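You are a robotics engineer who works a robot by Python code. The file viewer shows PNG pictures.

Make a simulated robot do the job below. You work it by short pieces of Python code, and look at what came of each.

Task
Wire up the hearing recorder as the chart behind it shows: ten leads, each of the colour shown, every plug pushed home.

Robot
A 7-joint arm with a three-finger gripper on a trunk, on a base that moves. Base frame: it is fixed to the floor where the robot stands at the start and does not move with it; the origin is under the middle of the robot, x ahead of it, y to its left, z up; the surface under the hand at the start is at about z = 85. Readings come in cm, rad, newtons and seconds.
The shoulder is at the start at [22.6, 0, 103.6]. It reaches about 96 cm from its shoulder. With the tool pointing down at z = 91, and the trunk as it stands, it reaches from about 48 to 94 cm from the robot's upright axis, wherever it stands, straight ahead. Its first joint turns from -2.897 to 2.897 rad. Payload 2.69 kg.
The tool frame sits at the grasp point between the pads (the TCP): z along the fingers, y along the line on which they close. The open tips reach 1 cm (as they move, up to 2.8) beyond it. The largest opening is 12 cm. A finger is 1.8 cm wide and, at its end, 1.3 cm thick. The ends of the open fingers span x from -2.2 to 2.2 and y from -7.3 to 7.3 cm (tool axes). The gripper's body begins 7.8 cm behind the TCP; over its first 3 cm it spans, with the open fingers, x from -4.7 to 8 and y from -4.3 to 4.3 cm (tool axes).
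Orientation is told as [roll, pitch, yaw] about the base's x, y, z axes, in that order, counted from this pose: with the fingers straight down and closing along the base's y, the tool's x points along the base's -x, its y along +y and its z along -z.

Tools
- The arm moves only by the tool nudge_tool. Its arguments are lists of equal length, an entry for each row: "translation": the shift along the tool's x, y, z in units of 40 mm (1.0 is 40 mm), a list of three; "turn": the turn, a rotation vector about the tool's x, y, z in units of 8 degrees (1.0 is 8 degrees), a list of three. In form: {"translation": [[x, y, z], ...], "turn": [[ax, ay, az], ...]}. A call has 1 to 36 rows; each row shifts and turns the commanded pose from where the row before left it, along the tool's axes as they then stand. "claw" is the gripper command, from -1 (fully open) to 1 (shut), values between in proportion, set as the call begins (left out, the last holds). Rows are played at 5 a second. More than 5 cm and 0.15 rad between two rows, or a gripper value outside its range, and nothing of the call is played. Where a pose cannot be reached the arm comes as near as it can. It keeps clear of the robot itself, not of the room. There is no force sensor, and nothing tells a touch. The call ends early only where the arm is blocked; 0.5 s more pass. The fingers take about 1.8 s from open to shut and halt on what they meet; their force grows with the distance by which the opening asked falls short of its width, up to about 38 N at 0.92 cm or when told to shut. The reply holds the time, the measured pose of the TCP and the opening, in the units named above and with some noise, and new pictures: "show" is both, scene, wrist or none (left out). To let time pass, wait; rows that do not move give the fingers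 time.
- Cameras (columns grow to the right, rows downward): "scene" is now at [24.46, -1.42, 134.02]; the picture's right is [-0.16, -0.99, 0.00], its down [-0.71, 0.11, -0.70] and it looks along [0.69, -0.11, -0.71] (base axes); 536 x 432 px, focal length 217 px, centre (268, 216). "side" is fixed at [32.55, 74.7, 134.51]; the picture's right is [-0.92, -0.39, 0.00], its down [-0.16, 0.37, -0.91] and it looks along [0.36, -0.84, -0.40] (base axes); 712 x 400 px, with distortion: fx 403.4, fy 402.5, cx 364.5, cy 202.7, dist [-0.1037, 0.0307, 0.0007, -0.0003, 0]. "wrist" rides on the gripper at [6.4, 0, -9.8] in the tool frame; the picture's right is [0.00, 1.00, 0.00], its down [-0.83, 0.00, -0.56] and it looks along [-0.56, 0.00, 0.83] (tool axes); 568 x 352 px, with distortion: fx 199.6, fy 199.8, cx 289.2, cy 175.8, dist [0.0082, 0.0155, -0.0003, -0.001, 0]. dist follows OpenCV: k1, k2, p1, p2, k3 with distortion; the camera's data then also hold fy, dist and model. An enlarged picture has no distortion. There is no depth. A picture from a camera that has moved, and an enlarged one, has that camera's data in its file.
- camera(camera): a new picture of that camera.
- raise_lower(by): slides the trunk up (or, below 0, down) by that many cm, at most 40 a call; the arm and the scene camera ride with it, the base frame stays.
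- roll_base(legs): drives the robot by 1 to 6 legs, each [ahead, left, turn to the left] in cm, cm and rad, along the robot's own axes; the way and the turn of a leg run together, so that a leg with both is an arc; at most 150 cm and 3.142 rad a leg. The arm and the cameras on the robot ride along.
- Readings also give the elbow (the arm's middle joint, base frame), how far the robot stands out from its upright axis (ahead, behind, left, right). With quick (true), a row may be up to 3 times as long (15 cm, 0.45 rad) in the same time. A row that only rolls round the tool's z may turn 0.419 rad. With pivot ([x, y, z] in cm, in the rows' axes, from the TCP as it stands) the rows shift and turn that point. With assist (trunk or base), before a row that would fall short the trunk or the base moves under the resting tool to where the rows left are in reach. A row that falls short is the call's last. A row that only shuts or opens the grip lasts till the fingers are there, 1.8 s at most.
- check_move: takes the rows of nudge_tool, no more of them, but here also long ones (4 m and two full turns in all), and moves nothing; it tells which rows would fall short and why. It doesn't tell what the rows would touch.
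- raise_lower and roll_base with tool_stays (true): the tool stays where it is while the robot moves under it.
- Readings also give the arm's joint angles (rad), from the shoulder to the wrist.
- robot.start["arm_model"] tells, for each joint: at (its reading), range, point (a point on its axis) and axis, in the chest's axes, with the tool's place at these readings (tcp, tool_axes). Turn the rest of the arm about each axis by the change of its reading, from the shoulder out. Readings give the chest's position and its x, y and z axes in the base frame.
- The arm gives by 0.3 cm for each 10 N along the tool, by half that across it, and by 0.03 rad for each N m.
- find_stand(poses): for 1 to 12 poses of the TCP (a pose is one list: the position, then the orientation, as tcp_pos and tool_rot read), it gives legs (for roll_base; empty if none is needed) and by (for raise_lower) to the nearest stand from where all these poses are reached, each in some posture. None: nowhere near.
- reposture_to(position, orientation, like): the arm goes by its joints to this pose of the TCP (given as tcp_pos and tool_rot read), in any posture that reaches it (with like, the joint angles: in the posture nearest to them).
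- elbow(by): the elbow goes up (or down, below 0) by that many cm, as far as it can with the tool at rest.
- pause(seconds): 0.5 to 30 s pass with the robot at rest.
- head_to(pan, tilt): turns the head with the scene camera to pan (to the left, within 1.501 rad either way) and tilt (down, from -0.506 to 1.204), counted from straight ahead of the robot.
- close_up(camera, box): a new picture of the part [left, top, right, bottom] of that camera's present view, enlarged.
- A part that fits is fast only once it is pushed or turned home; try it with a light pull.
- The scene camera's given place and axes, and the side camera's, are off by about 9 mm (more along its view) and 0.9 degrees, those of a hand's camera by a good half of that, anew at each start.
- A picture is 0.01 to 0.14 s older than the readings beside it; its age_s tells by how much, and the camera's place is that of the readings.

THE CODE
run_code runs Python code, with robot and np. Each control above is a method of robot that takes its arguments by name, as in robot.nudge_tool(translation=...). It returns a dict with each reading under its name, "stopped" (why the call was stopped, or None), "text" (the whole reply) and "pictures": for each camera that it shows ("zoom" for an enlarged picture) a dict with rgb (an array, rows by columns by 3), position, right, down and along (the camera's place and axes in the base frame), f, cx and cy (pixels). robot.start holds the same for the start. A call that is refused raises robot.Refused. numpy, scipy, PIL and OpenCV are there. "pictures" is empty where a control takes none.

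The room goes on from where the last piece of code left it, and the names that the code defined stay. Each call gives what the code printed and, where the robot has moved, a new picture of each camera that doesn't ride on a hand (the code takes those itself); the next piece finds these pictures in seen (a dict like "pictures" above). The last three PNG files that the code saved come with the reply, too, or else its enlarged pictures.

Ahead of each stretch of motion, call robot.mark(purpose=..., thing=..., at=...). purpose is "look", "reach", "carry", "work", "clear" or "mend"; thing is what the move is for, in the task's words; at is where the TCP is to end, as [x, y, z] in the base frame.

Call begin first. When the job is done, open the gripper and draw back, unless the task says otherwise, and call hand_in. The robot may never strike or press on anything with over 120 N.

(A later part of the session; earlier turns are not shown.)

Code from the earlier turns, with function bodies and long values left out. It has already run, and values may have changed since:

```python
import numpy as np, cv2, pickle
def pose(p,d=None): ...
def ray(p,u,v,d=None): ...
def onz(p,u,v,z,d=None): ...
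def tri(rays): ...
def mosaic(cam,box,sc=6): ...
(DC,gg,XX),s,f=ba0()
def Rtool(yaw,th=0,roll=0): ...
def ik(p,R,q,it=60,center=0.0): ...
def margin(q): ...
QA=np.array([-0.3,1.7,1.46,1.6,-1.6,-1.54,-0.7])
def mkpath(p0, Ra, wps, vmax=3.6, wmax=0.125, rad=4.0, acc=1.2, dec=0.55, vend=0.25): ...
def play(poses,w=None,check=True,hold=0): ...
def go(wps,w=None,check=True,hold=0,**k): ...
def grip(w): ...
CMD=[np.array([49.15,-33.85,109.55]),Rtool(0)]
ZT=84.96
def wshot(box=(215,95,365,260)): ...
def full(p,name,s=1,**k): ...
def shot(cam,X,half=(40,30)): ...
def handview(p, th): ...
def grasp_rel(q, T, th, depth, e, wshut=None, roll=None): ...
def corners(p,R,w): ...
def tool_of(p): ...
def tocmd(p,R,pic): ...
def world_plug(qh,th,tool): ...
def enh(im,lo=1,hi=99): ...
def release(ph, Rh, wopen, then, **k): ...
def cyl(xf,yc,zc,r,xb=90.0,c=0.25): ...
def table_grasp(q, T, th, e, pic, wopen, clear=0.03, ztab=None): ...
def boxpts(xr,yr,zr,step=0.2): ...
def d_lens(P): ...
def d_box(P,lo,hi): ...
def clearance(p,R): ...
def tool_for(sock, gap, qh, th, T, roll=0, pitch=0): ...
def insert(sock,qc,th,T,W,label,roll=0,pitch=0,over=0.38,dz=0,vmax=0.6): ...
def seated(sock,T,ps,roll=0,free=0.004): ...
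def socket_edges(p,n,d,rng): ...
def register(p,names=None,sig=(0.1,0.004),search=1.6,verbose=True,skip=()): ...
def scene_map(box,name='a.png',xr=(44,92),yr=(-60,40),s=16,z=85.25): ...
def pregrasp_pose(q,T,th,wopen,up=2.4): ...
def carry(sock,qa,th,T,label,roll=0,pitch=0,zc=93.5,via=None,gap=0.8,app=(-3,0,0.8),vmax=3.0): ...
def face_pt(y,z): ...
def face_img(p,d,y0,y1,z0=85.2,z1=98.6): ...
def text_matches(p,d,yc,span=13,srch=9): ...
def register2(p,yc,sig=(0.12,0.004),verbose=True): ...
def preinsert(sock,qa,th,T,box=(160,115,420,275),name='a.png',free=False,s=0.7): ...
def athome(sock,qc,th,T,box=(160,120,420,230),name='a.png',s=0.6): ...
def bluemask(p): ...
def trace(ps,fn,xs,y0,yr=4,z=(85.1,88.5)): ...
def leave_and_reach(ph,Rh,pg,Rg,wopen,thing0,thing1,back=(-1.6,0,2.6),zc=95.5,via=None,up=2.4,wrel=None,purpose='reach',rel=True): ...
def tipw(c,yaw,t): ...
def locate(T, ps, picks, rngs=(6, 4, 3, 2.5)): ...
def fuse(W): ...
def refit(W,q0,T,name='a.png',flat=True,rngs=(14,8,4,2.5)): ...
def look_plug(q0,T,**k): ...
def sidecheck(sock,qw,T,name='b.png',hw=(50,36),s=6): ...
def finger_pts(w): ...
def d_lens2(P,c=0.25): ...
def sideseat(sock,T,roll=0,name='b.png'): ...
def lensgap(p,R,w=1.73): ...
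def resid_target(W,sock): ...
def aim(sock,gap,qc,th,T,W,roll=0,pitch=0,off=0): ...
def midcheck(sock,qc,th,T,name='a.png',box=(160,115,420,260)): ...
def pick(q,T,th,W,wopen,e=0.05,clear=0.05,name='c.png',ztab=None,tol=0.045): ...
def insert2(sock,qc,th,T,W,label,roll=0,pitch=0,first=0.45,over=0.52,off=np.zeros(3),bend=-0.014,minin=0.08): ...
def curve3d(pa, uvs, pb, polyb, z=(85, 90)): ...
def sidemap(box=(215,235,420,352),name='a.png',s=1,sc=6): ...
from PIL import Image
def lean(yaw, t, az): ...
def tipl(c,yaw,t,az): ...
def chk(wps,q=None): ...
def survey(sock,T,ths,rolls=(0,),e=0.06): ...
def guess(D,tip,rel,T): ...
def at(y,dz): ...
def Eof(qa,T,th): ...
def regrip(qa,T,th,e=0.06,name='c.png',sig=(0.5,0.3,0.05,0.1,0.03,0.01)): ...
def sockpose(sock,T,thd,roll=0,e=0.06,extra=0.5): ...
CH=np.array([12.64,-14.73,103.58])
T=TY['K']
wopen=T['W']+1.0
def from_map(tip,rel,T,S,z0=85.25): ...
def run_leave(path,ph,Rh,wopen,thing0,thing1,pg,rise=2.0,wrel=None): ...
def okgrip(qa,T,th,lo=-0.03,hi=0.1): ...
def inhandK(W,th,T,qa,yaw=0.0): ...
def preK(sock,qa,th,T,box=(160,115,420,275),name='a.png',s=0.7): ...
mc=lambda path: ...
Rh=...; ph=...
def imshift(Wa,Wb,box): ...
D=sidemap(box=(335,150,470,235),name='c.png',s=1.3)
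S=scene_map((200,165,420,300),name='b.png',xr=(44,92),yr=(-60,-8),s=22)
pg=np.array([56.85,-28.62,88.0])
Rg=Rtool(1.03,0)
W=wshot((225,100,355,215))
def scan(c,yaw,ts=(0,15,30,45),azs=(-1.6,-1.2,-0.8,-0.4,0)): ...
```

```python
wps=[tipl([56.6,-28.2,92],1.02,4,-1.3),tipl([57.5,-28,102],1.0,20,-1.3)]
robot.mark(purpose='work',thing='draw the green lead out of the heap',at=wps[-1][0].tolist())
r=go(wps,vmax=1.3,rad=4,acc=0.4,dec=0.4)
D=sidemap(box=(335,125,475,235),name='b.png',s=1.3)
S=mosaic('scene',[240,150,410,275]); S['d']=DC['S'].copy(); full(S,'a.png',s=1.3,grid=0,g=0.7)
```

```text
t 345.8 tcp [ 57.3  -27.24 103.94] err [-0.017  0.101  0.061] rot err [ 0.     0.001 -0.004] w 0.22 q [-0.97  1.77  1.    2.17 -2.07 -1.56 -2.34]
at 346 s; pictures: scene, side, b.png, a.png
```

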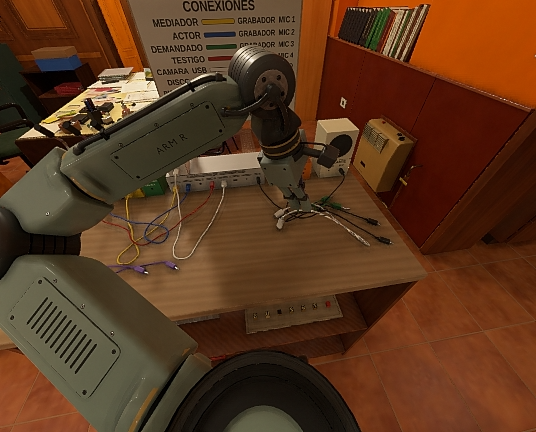

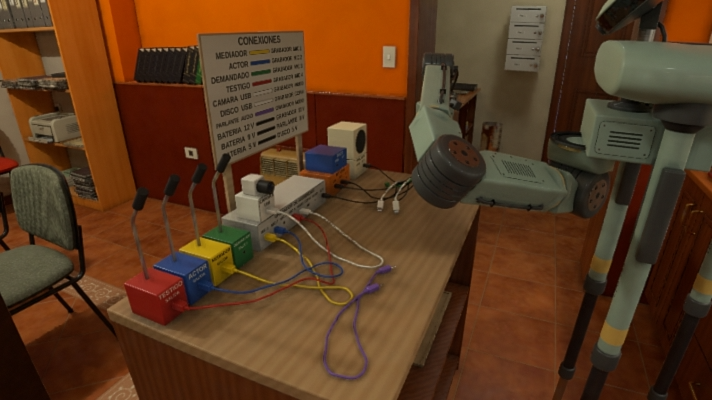

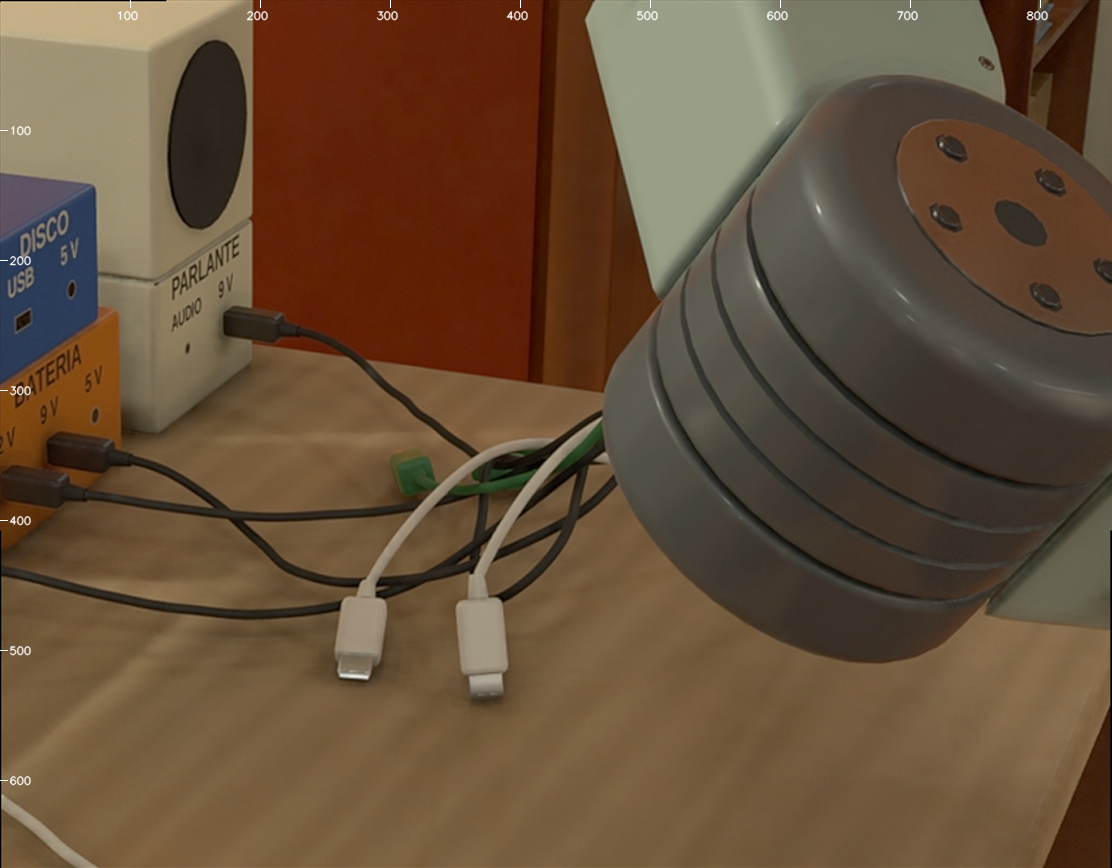

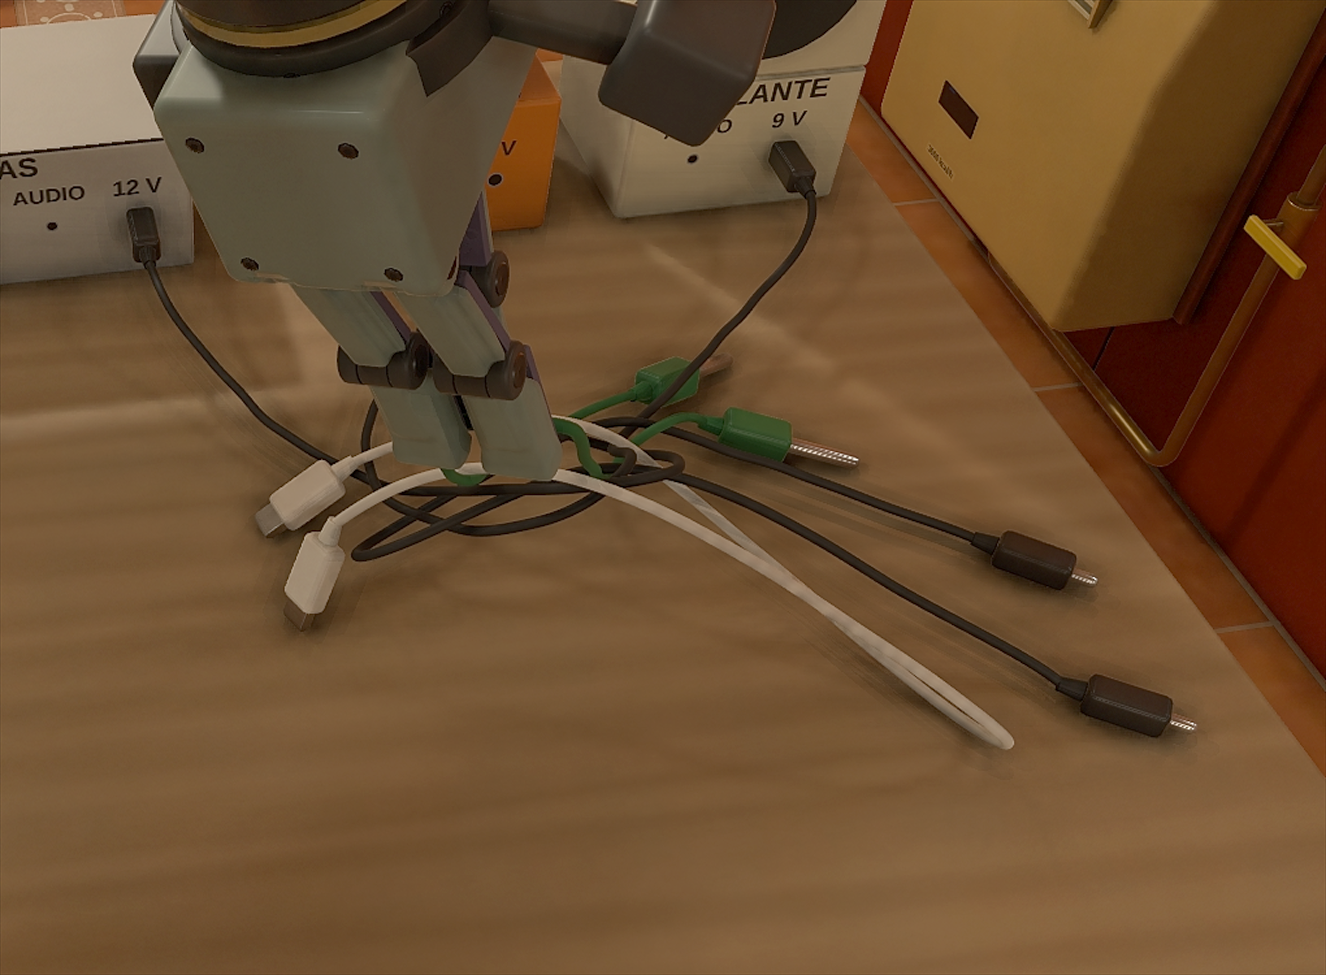

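```python
wps=[tipl([57.5,-27.5,112.5],1.0,30,-1.2)]
r=go(wps,vmax=1.1,rad=4,acc=0.4,dec=0.4)
def look2(sb=(335,105,475,235),cb=(240,130,410,275),s=1.2):
    D=sidemap(box=sb,name='b.png',s=s)
    S=mosaic('scene',list(cb)); S['d']=DC['S'].copy(); full(S,'a.png',s=s,grid=100,g=0.7); return D,S
D,S=look2()
W=mosaic('wrist',[60,0,400,260],sc=3); full(W,'c.png',s=1,grid=0,g=0.7)
```

```text
t 348.7 tcp [ 57.08 -26.68 114.2 ] err [-0.058 -0.112 -0.032] rot err [-0.     0.002 -0.005] w 0.22 q [-1.    1.8   0.78  2.06 -2.16 -1.58 -2.32]
at 349 s; pictures: scene, side, b.png, a.png, c.png
```

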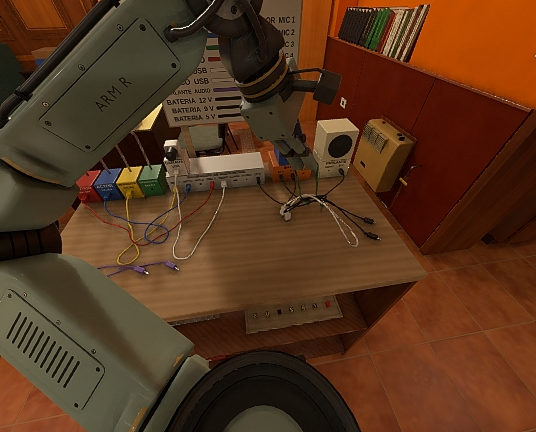

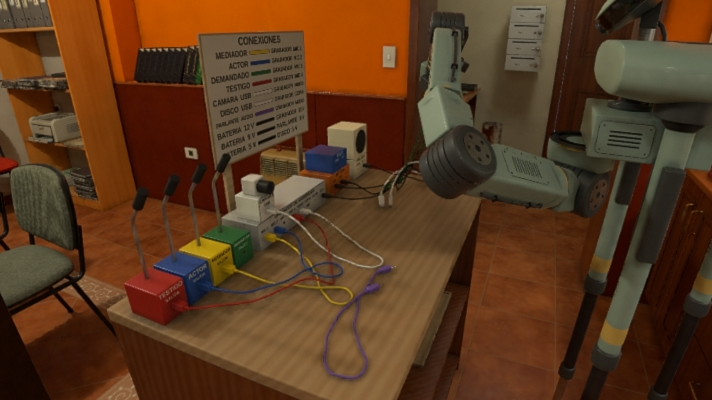

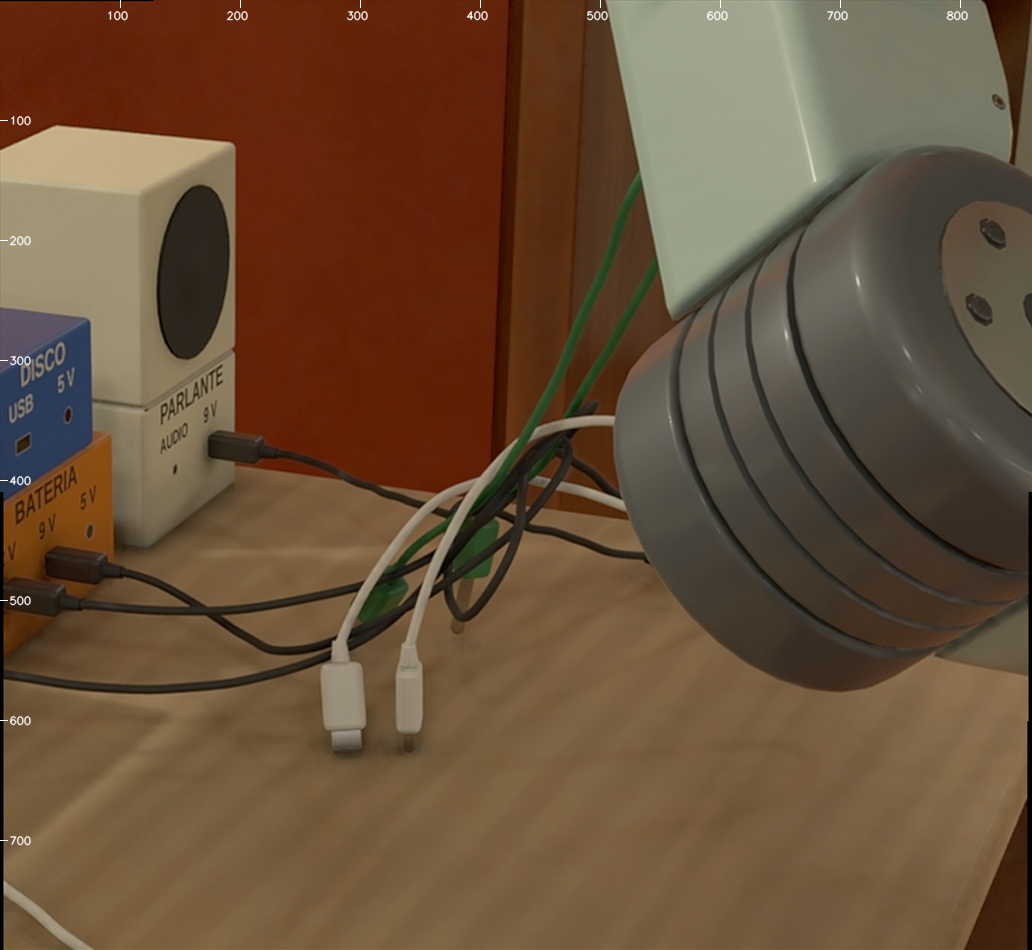

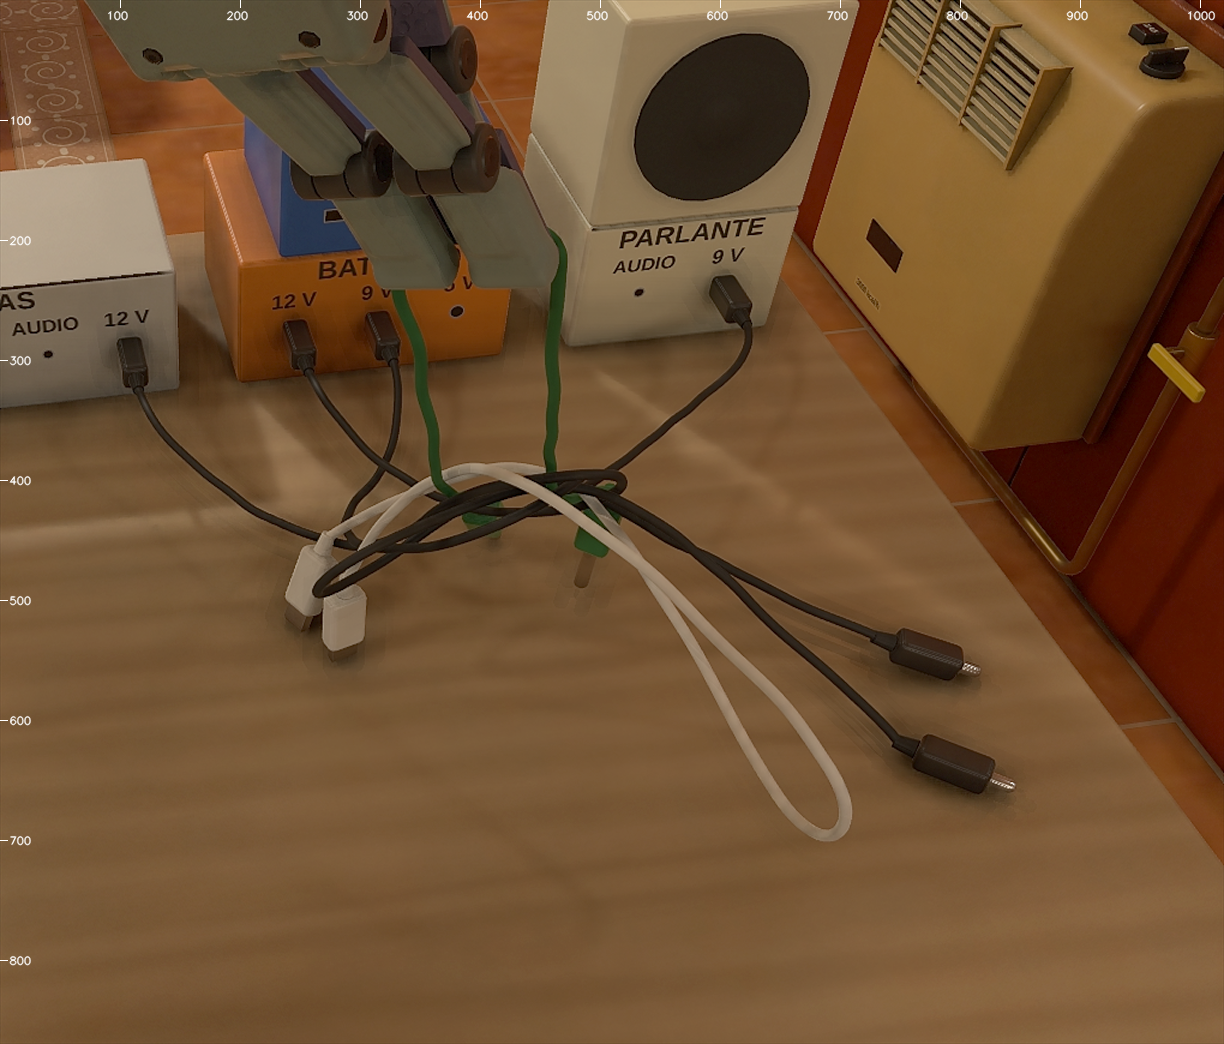

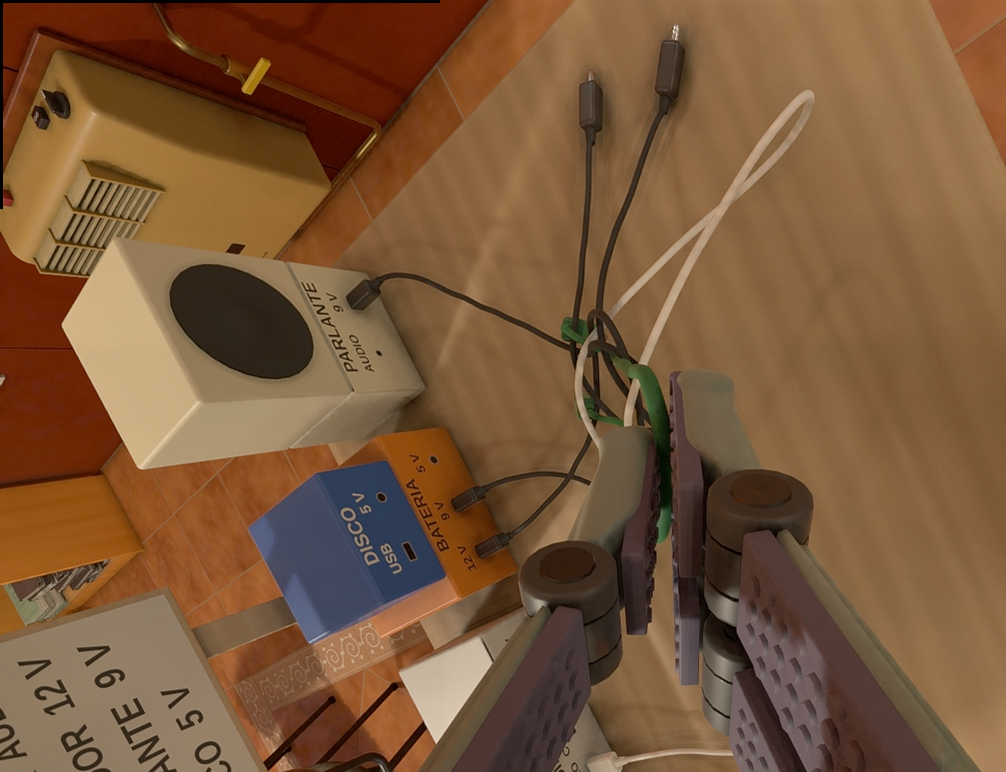

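```python
print('black bend',tri([ray(S,522,402,S['d']),ray(D,497,338,D['d'])]))
print('G2 tip',tri([ray(S,484,489,S['d']),ray(D,381,527,D['d'])]))
print('G1 body',tri([ray(S,402,432,S['d']),ray(D,318,500,D['d'])]))
print('Kc bend',tri([ray(S,264,494,S['d']),ray(D,384,517,D['d'])]))
p=robot.close_up(camera='side',box=[372,152,432,212])['pictures']['zoom']
Image.fromarray((255*(p['rgb']/255.)**0.55).astype(np.uint8)).resize((1424,796),Image.LANCZOS).save('b.png')
p=robot.close_up(camera='wrist',box=[225,85,305,160])['pictures']['zoom']
Image.fromarray((255*(p['rgb']/255.)**0.55).astype(np.uint8)).resize((1420,880),Image.LANCZOS).save('c.png')
p=robot.close_up(camera='scene',box=[280,182,345,222])['pictures']['zoom']
Image.fromarray((255*(p['rgb']/255.)**0.55).astype(np.uint8)).resize((1072,864),Image.LANCZOS).save('a.png')
```

```text
black bend (array([ 63.971, -36.833,  97.632]), [0.14, 0.14])
G2 tip (array([ 70.53 , -39.394,  85.577]), [0.05, 0.05])
G1 body (array([ 72.647, -35.224,  88.32 ]), [0.01, 0.01])
Kc bend (array([ 66.077, -26.377,  91.687]), [0.03, 0.03])
at 349 s; pictures: b.png, c.png, a.png
```

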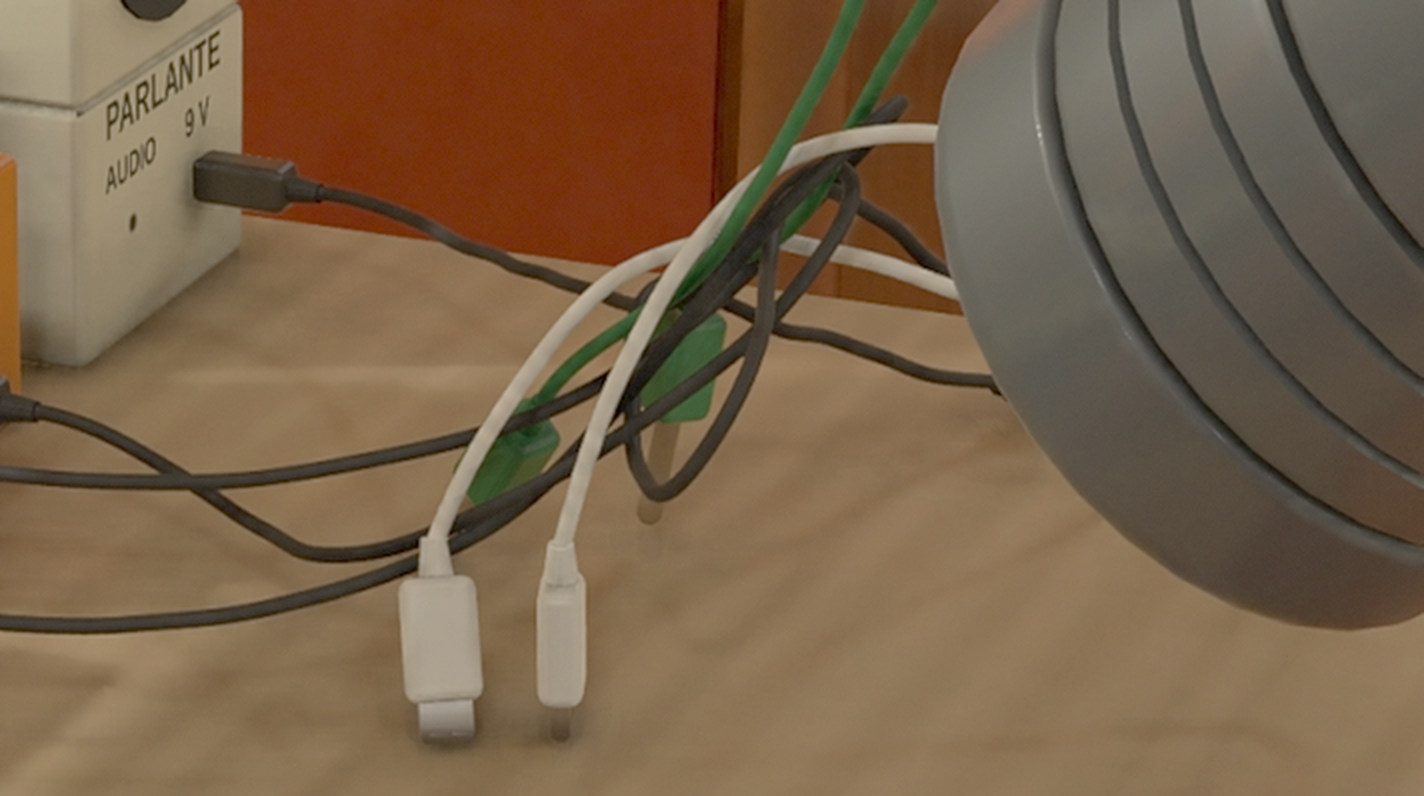

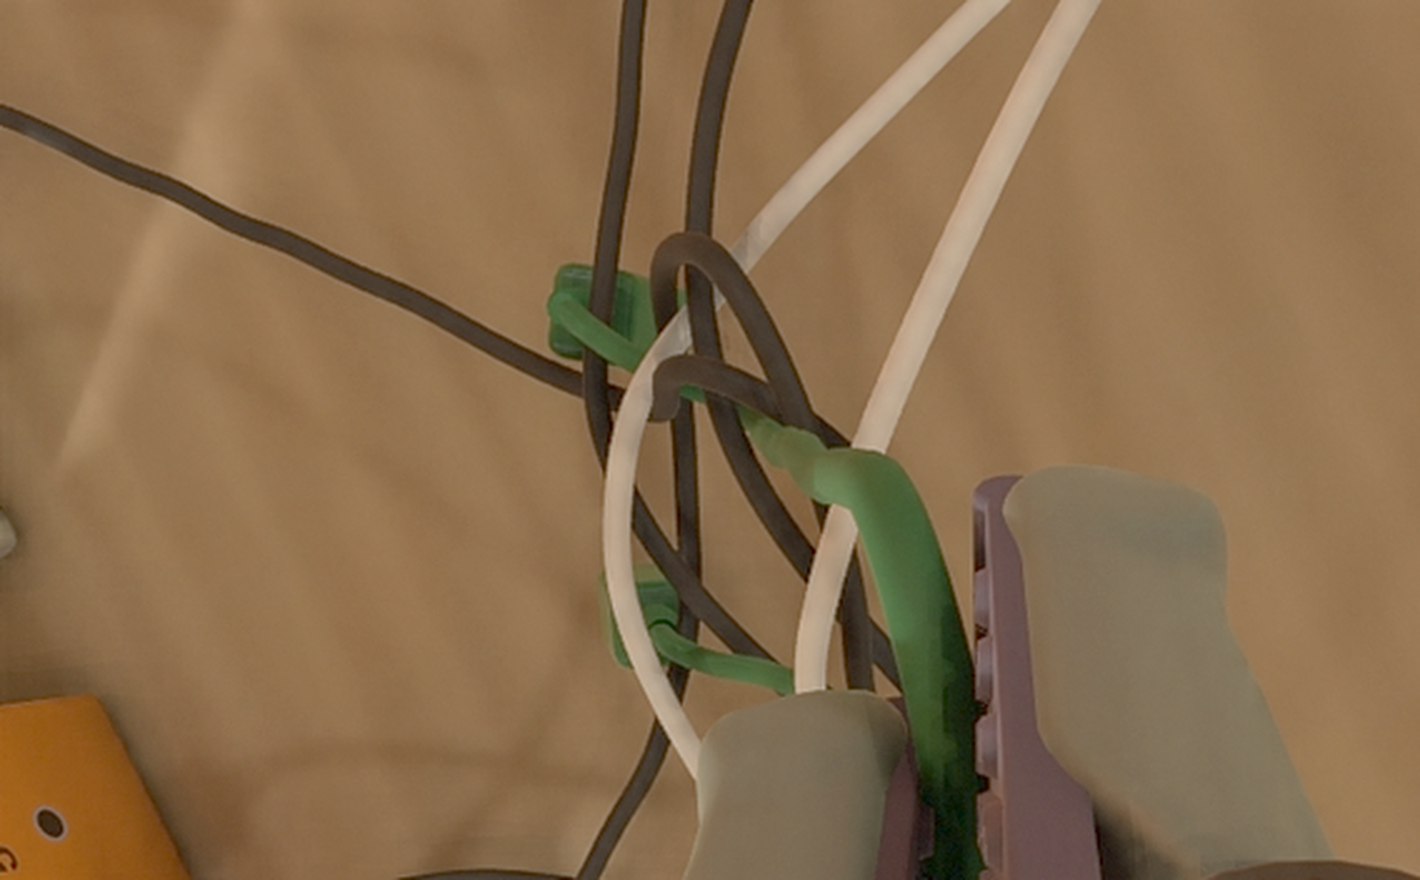

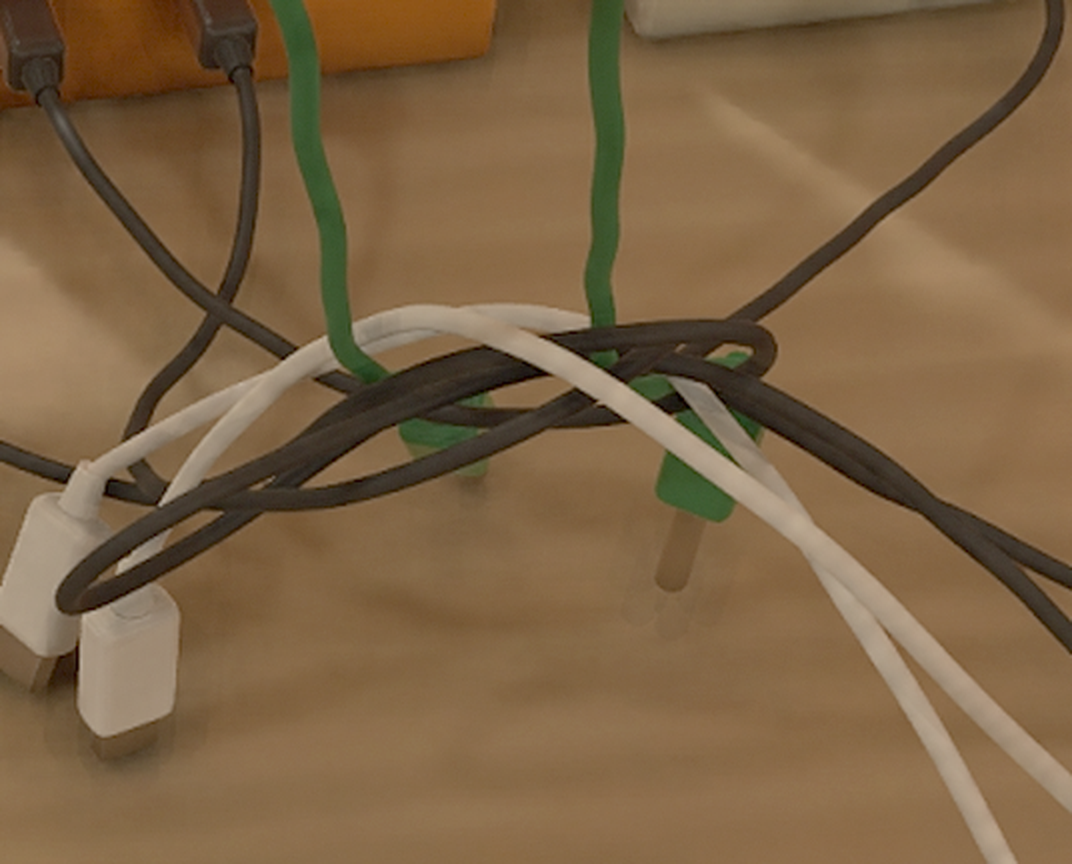

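```python
wps=[tipl([58.5,-27.5,119.5],1.0,37,-1.2)]
r=go(wps,vmax=1.0,rad=4,acc=0.4,dec=0.4)
D,S=look2()
p=robot.close_up(camera='wrist',box=[180,60,330,180])['pictures']['zoom']
Image.fromarray((255*(p['rgb']/255.)**0.55).astype(np.uint8)).resize((1420,880),Image.LANCZOS).save('c.png')
```

```text
t 351.1 tcp [ 58.03 -26.35 120.98] err [-0.034  0.028 -0.117] rot err [ 0.004 -0.002 -0.001] w 0.22 q [-0.98  1.84  0.68  1.92 -2.2  -1.59 -2.28]
at 351 s; pictures: scene, side, b.png, a.png, c.png
```

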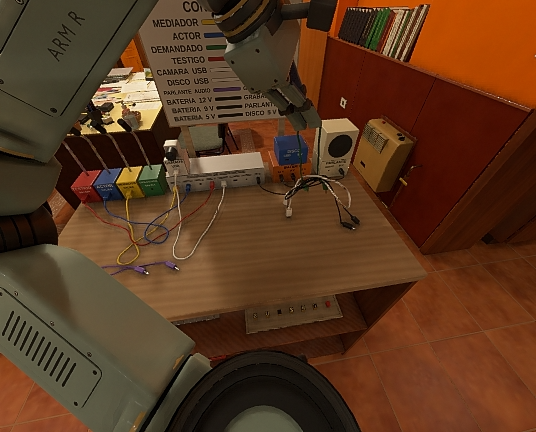

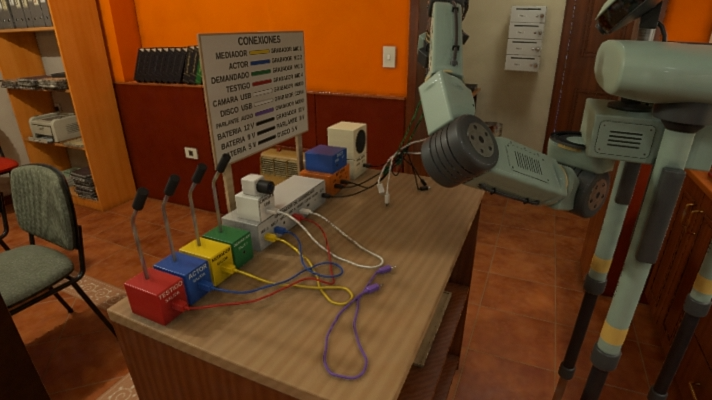

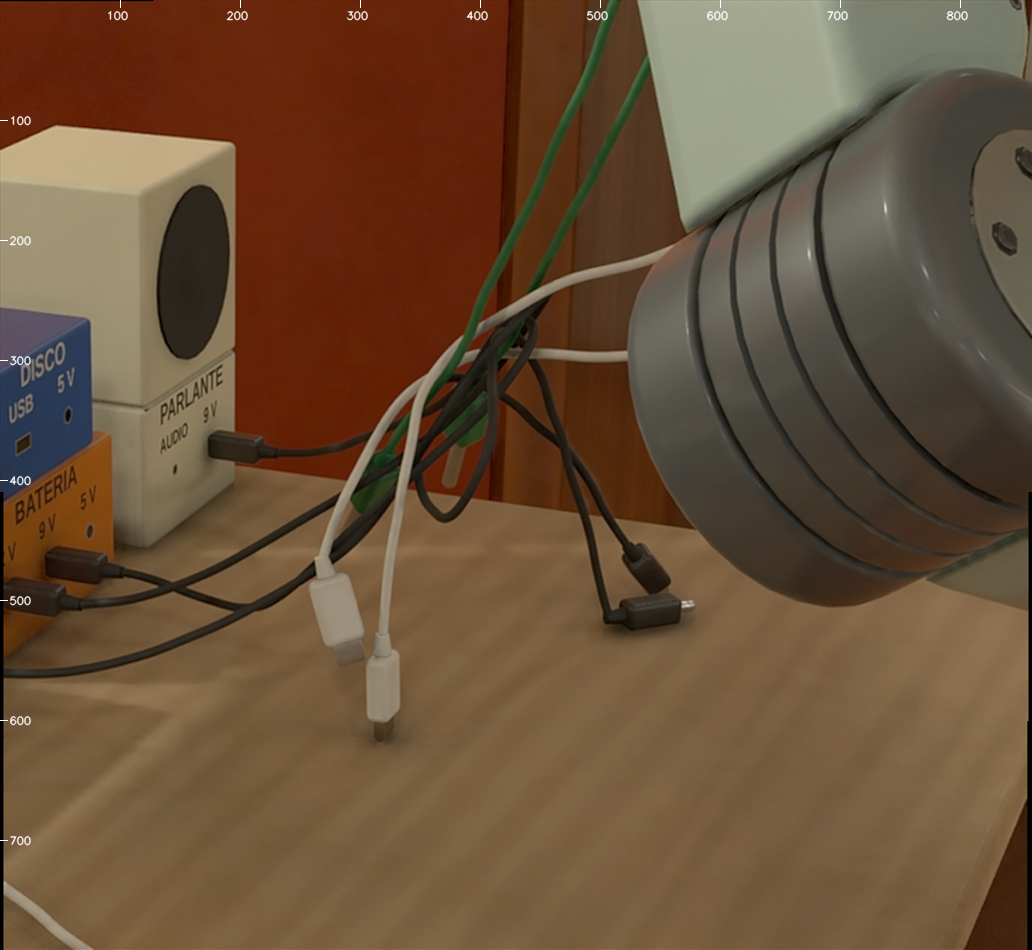

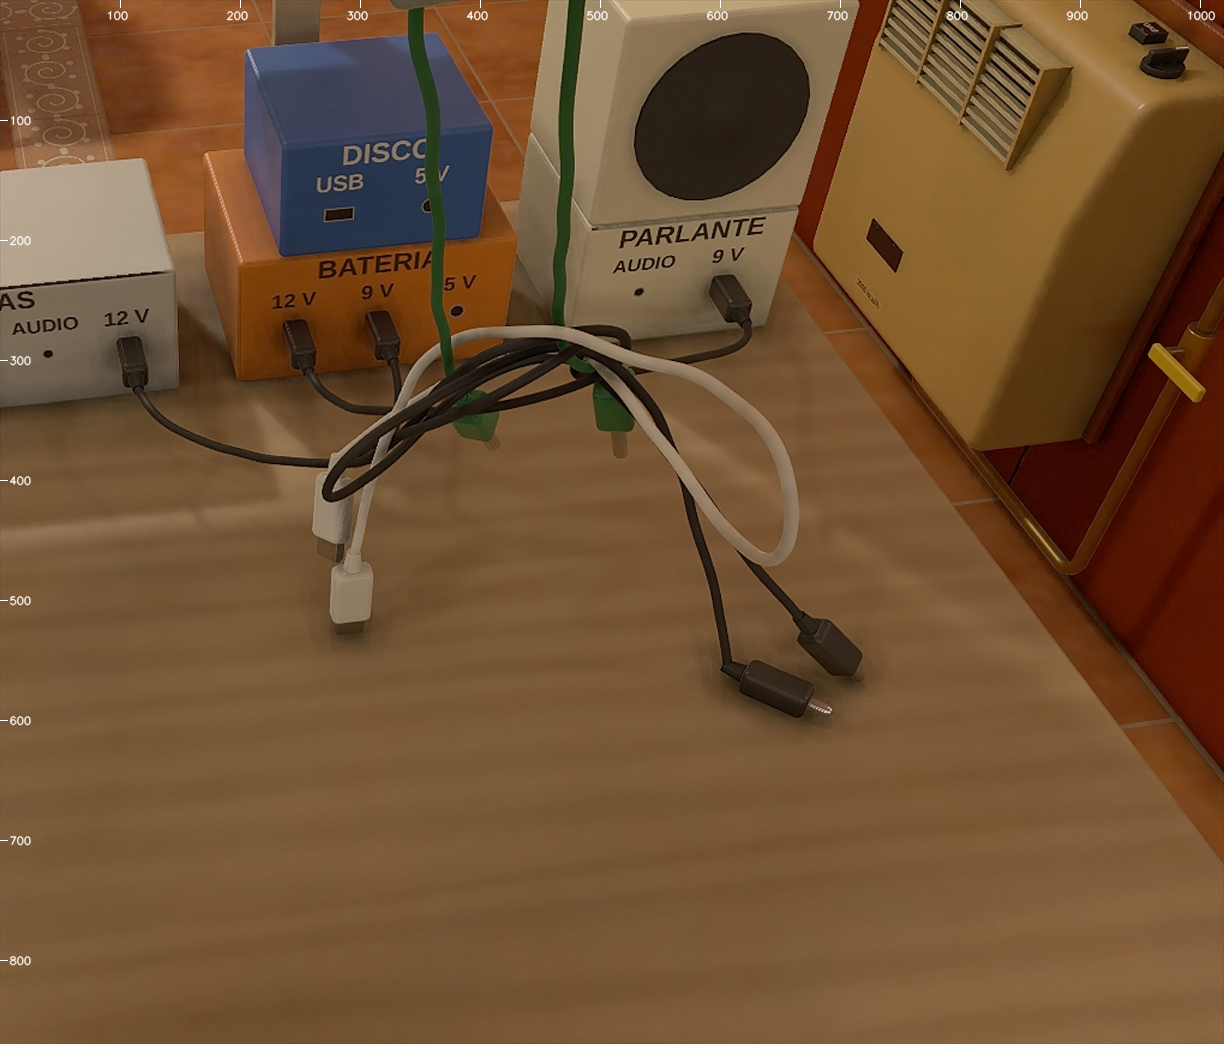

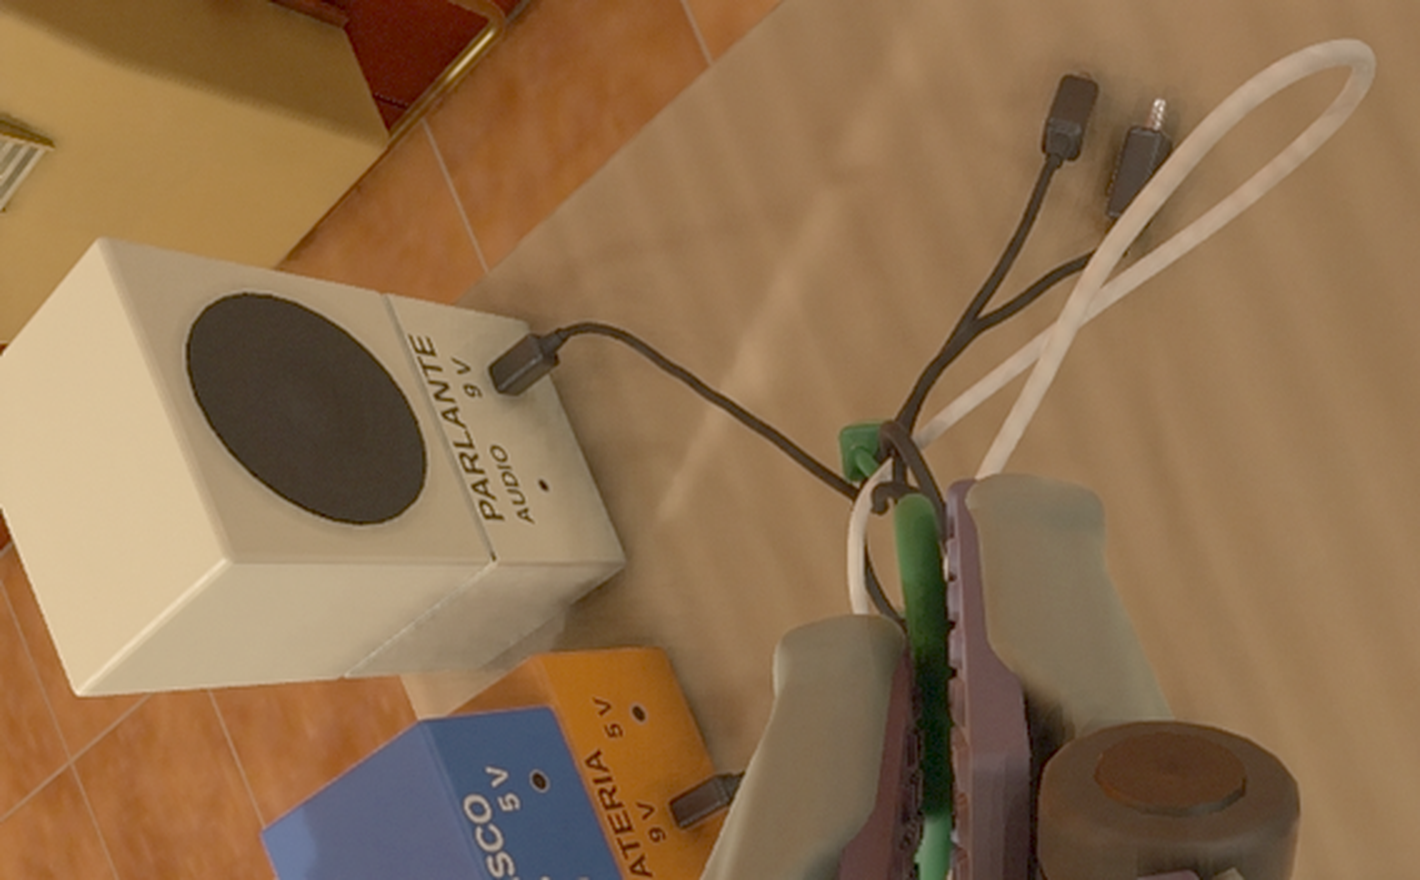

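```python
wps=[tipl([57.8,-27,123],1.0,41,-1.2)]
r=go(wps,vmax=0.7,acc=0.3,dec=0.3)
D,S=look2(sb=(315,95,455,225),cb=(245,125,385,245),s=1.3)
p=robot.close_up(camera='wrist',box=[215,90,315,170])['pictures']['zoom']
Image.fromarray((255*(p['rgb']/255.)**0.55).astype(np.uint8)).resize((1136,704),Image.LANCZOS).save('c.png')
```

```text
t 353.0 tcp [ 57.25 -25.91 124.65] err [-0.075 -0.133  0.141] rot err [ 0.004 -0.     0.007] w 0.22 q [-0.99  1.86  0.61  1.87 -2.22 -1.59 -2.3 ]
at 354 s; pictures: scene, side, b.png, a.png, c.png
```

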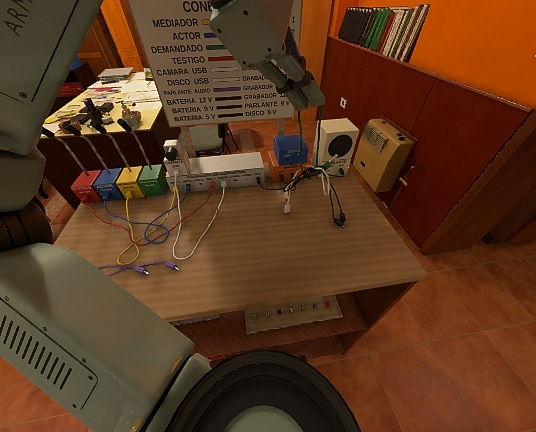

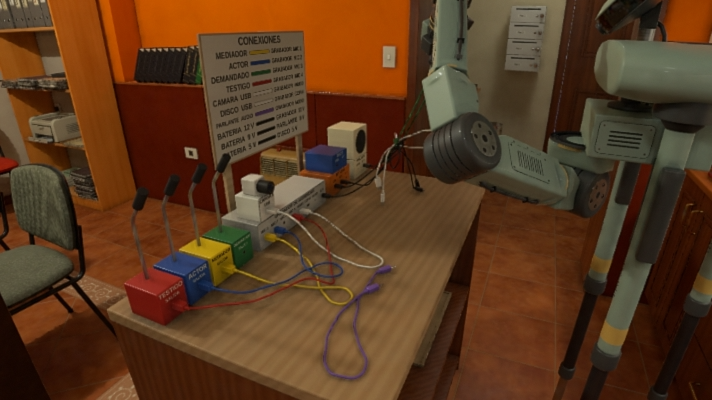

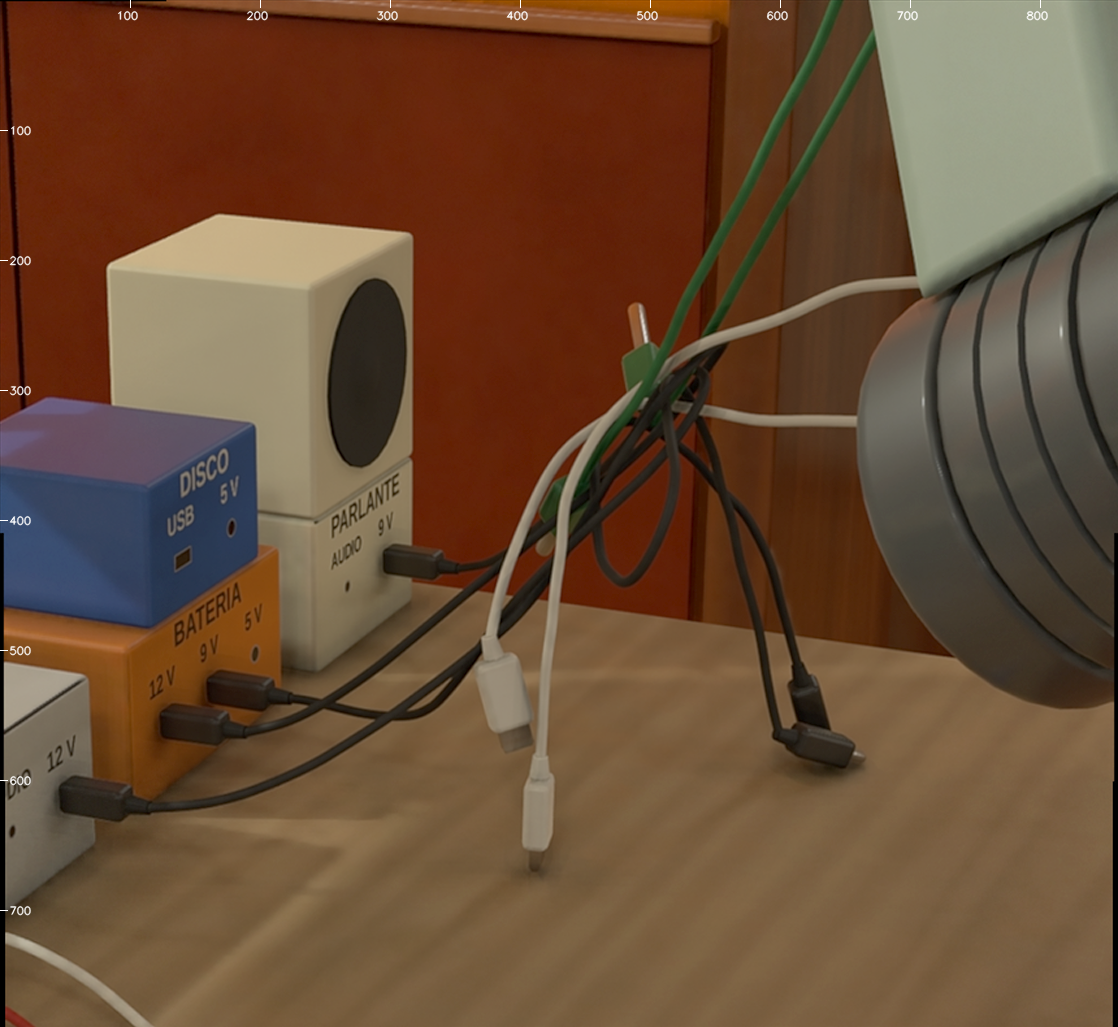

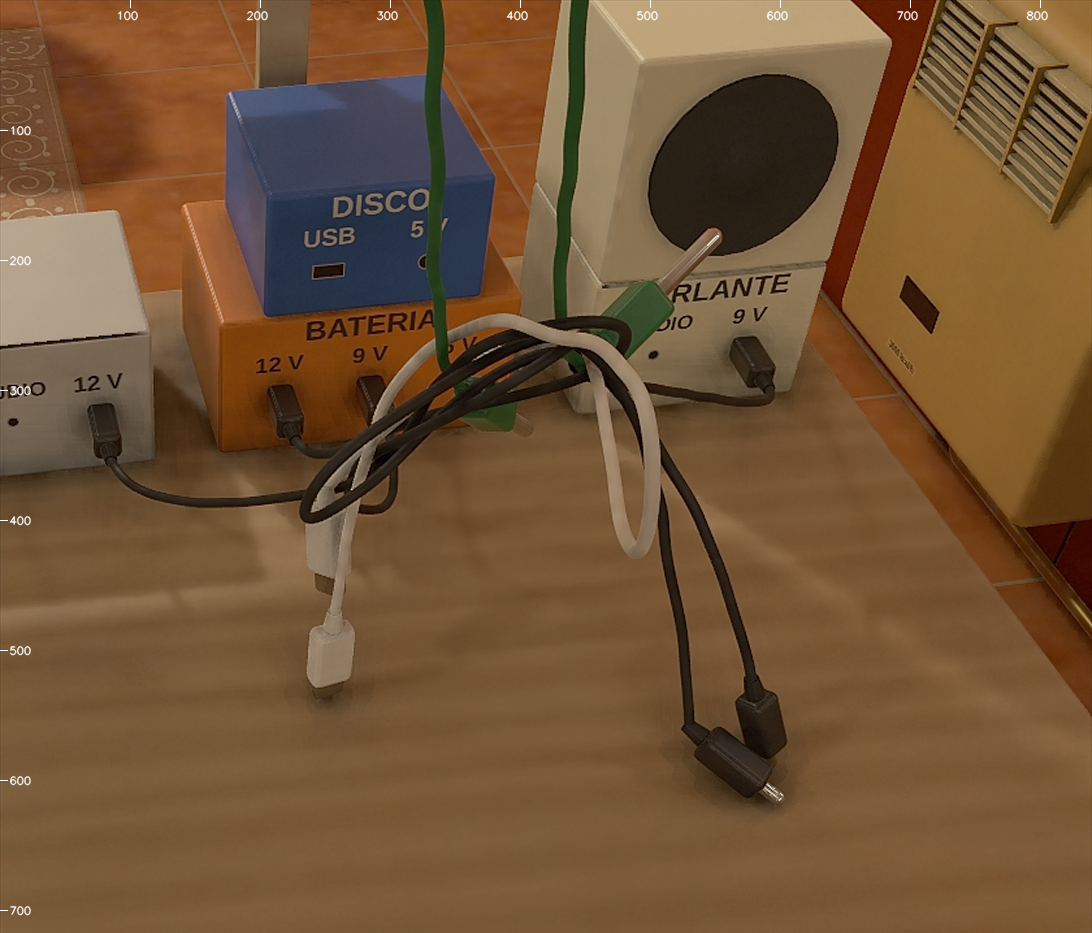

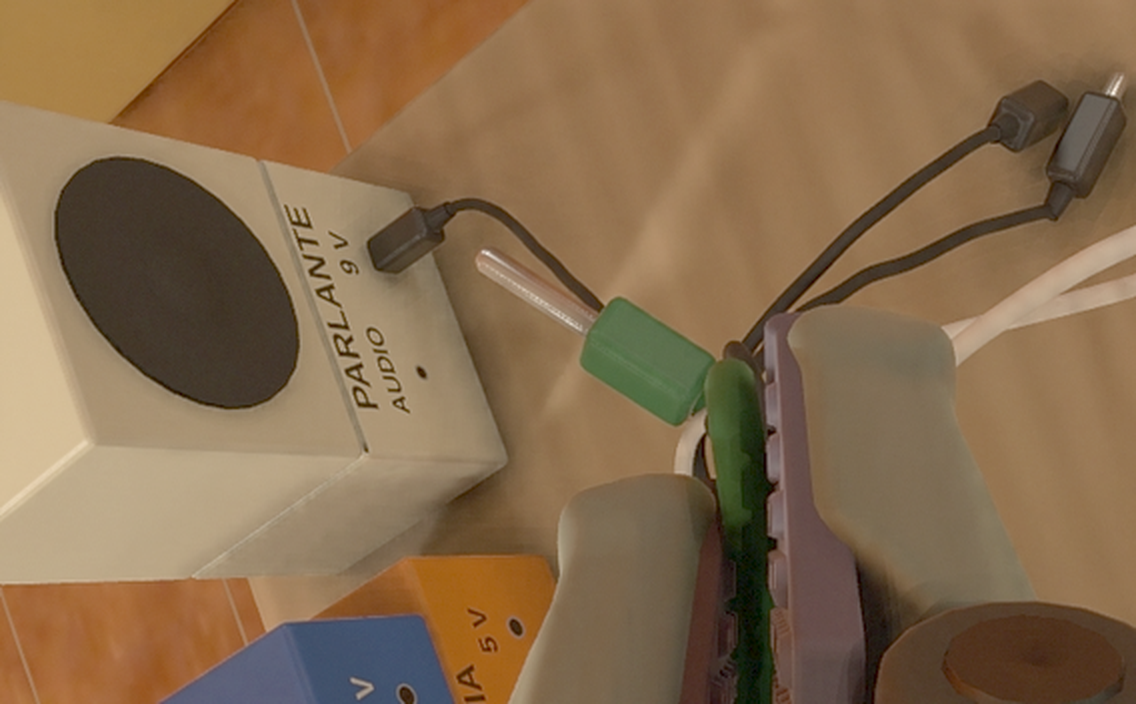

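```python
p=robot.close_up(camera='side',box=[378,128,418,166])['pictures']['zoom']
Image.fromarray((255*(p['rgb']/255.)**0.5).astype(np.uint8)).resize((1424,796),Image.LANCZOS).save('b.png')
p=robot.close_up(camera='scene',box=[288,158,340,198])['pictures']['zoom']
Image.fromarray((255*(p['rgb']/255.)**0.5).astype(np.uint8)).resize((1340,1080),Image.LANCZOS).save('a.png')
p=robot.close_up(camera='wrist',box=[255,110,315,155])['pictures']['zoom']
Image.fromarray((255*(p['rgb']/255.)**0.5).astype(np.uint8)).resize((1136,704),Image.LANCZOS).save('c.png')
print('G2 tip',tri([ray(S,551,181,S['d']),ray(D,489,236,D['d'])]))
print('knot',tri([ray(S,445,272,S['d']),ray(D,520,310,D['d'])]))
print('G1 tip',tri([ray(S,407,332,S['d']),ray(D,415,425,D['d'])]))
```

```text
G2 tip (array([ 72.674, -41.456, 103.912]), [0.06, 0.06])
knot (array([ 69.052, -35.73 , 102.048]), [0.12, 0.12])
G1 tip (array([ 74.755, -36.832,  94.863]), [0.05, 0.05])
at 354 s; pictures: b.png, a.png, c.png
```

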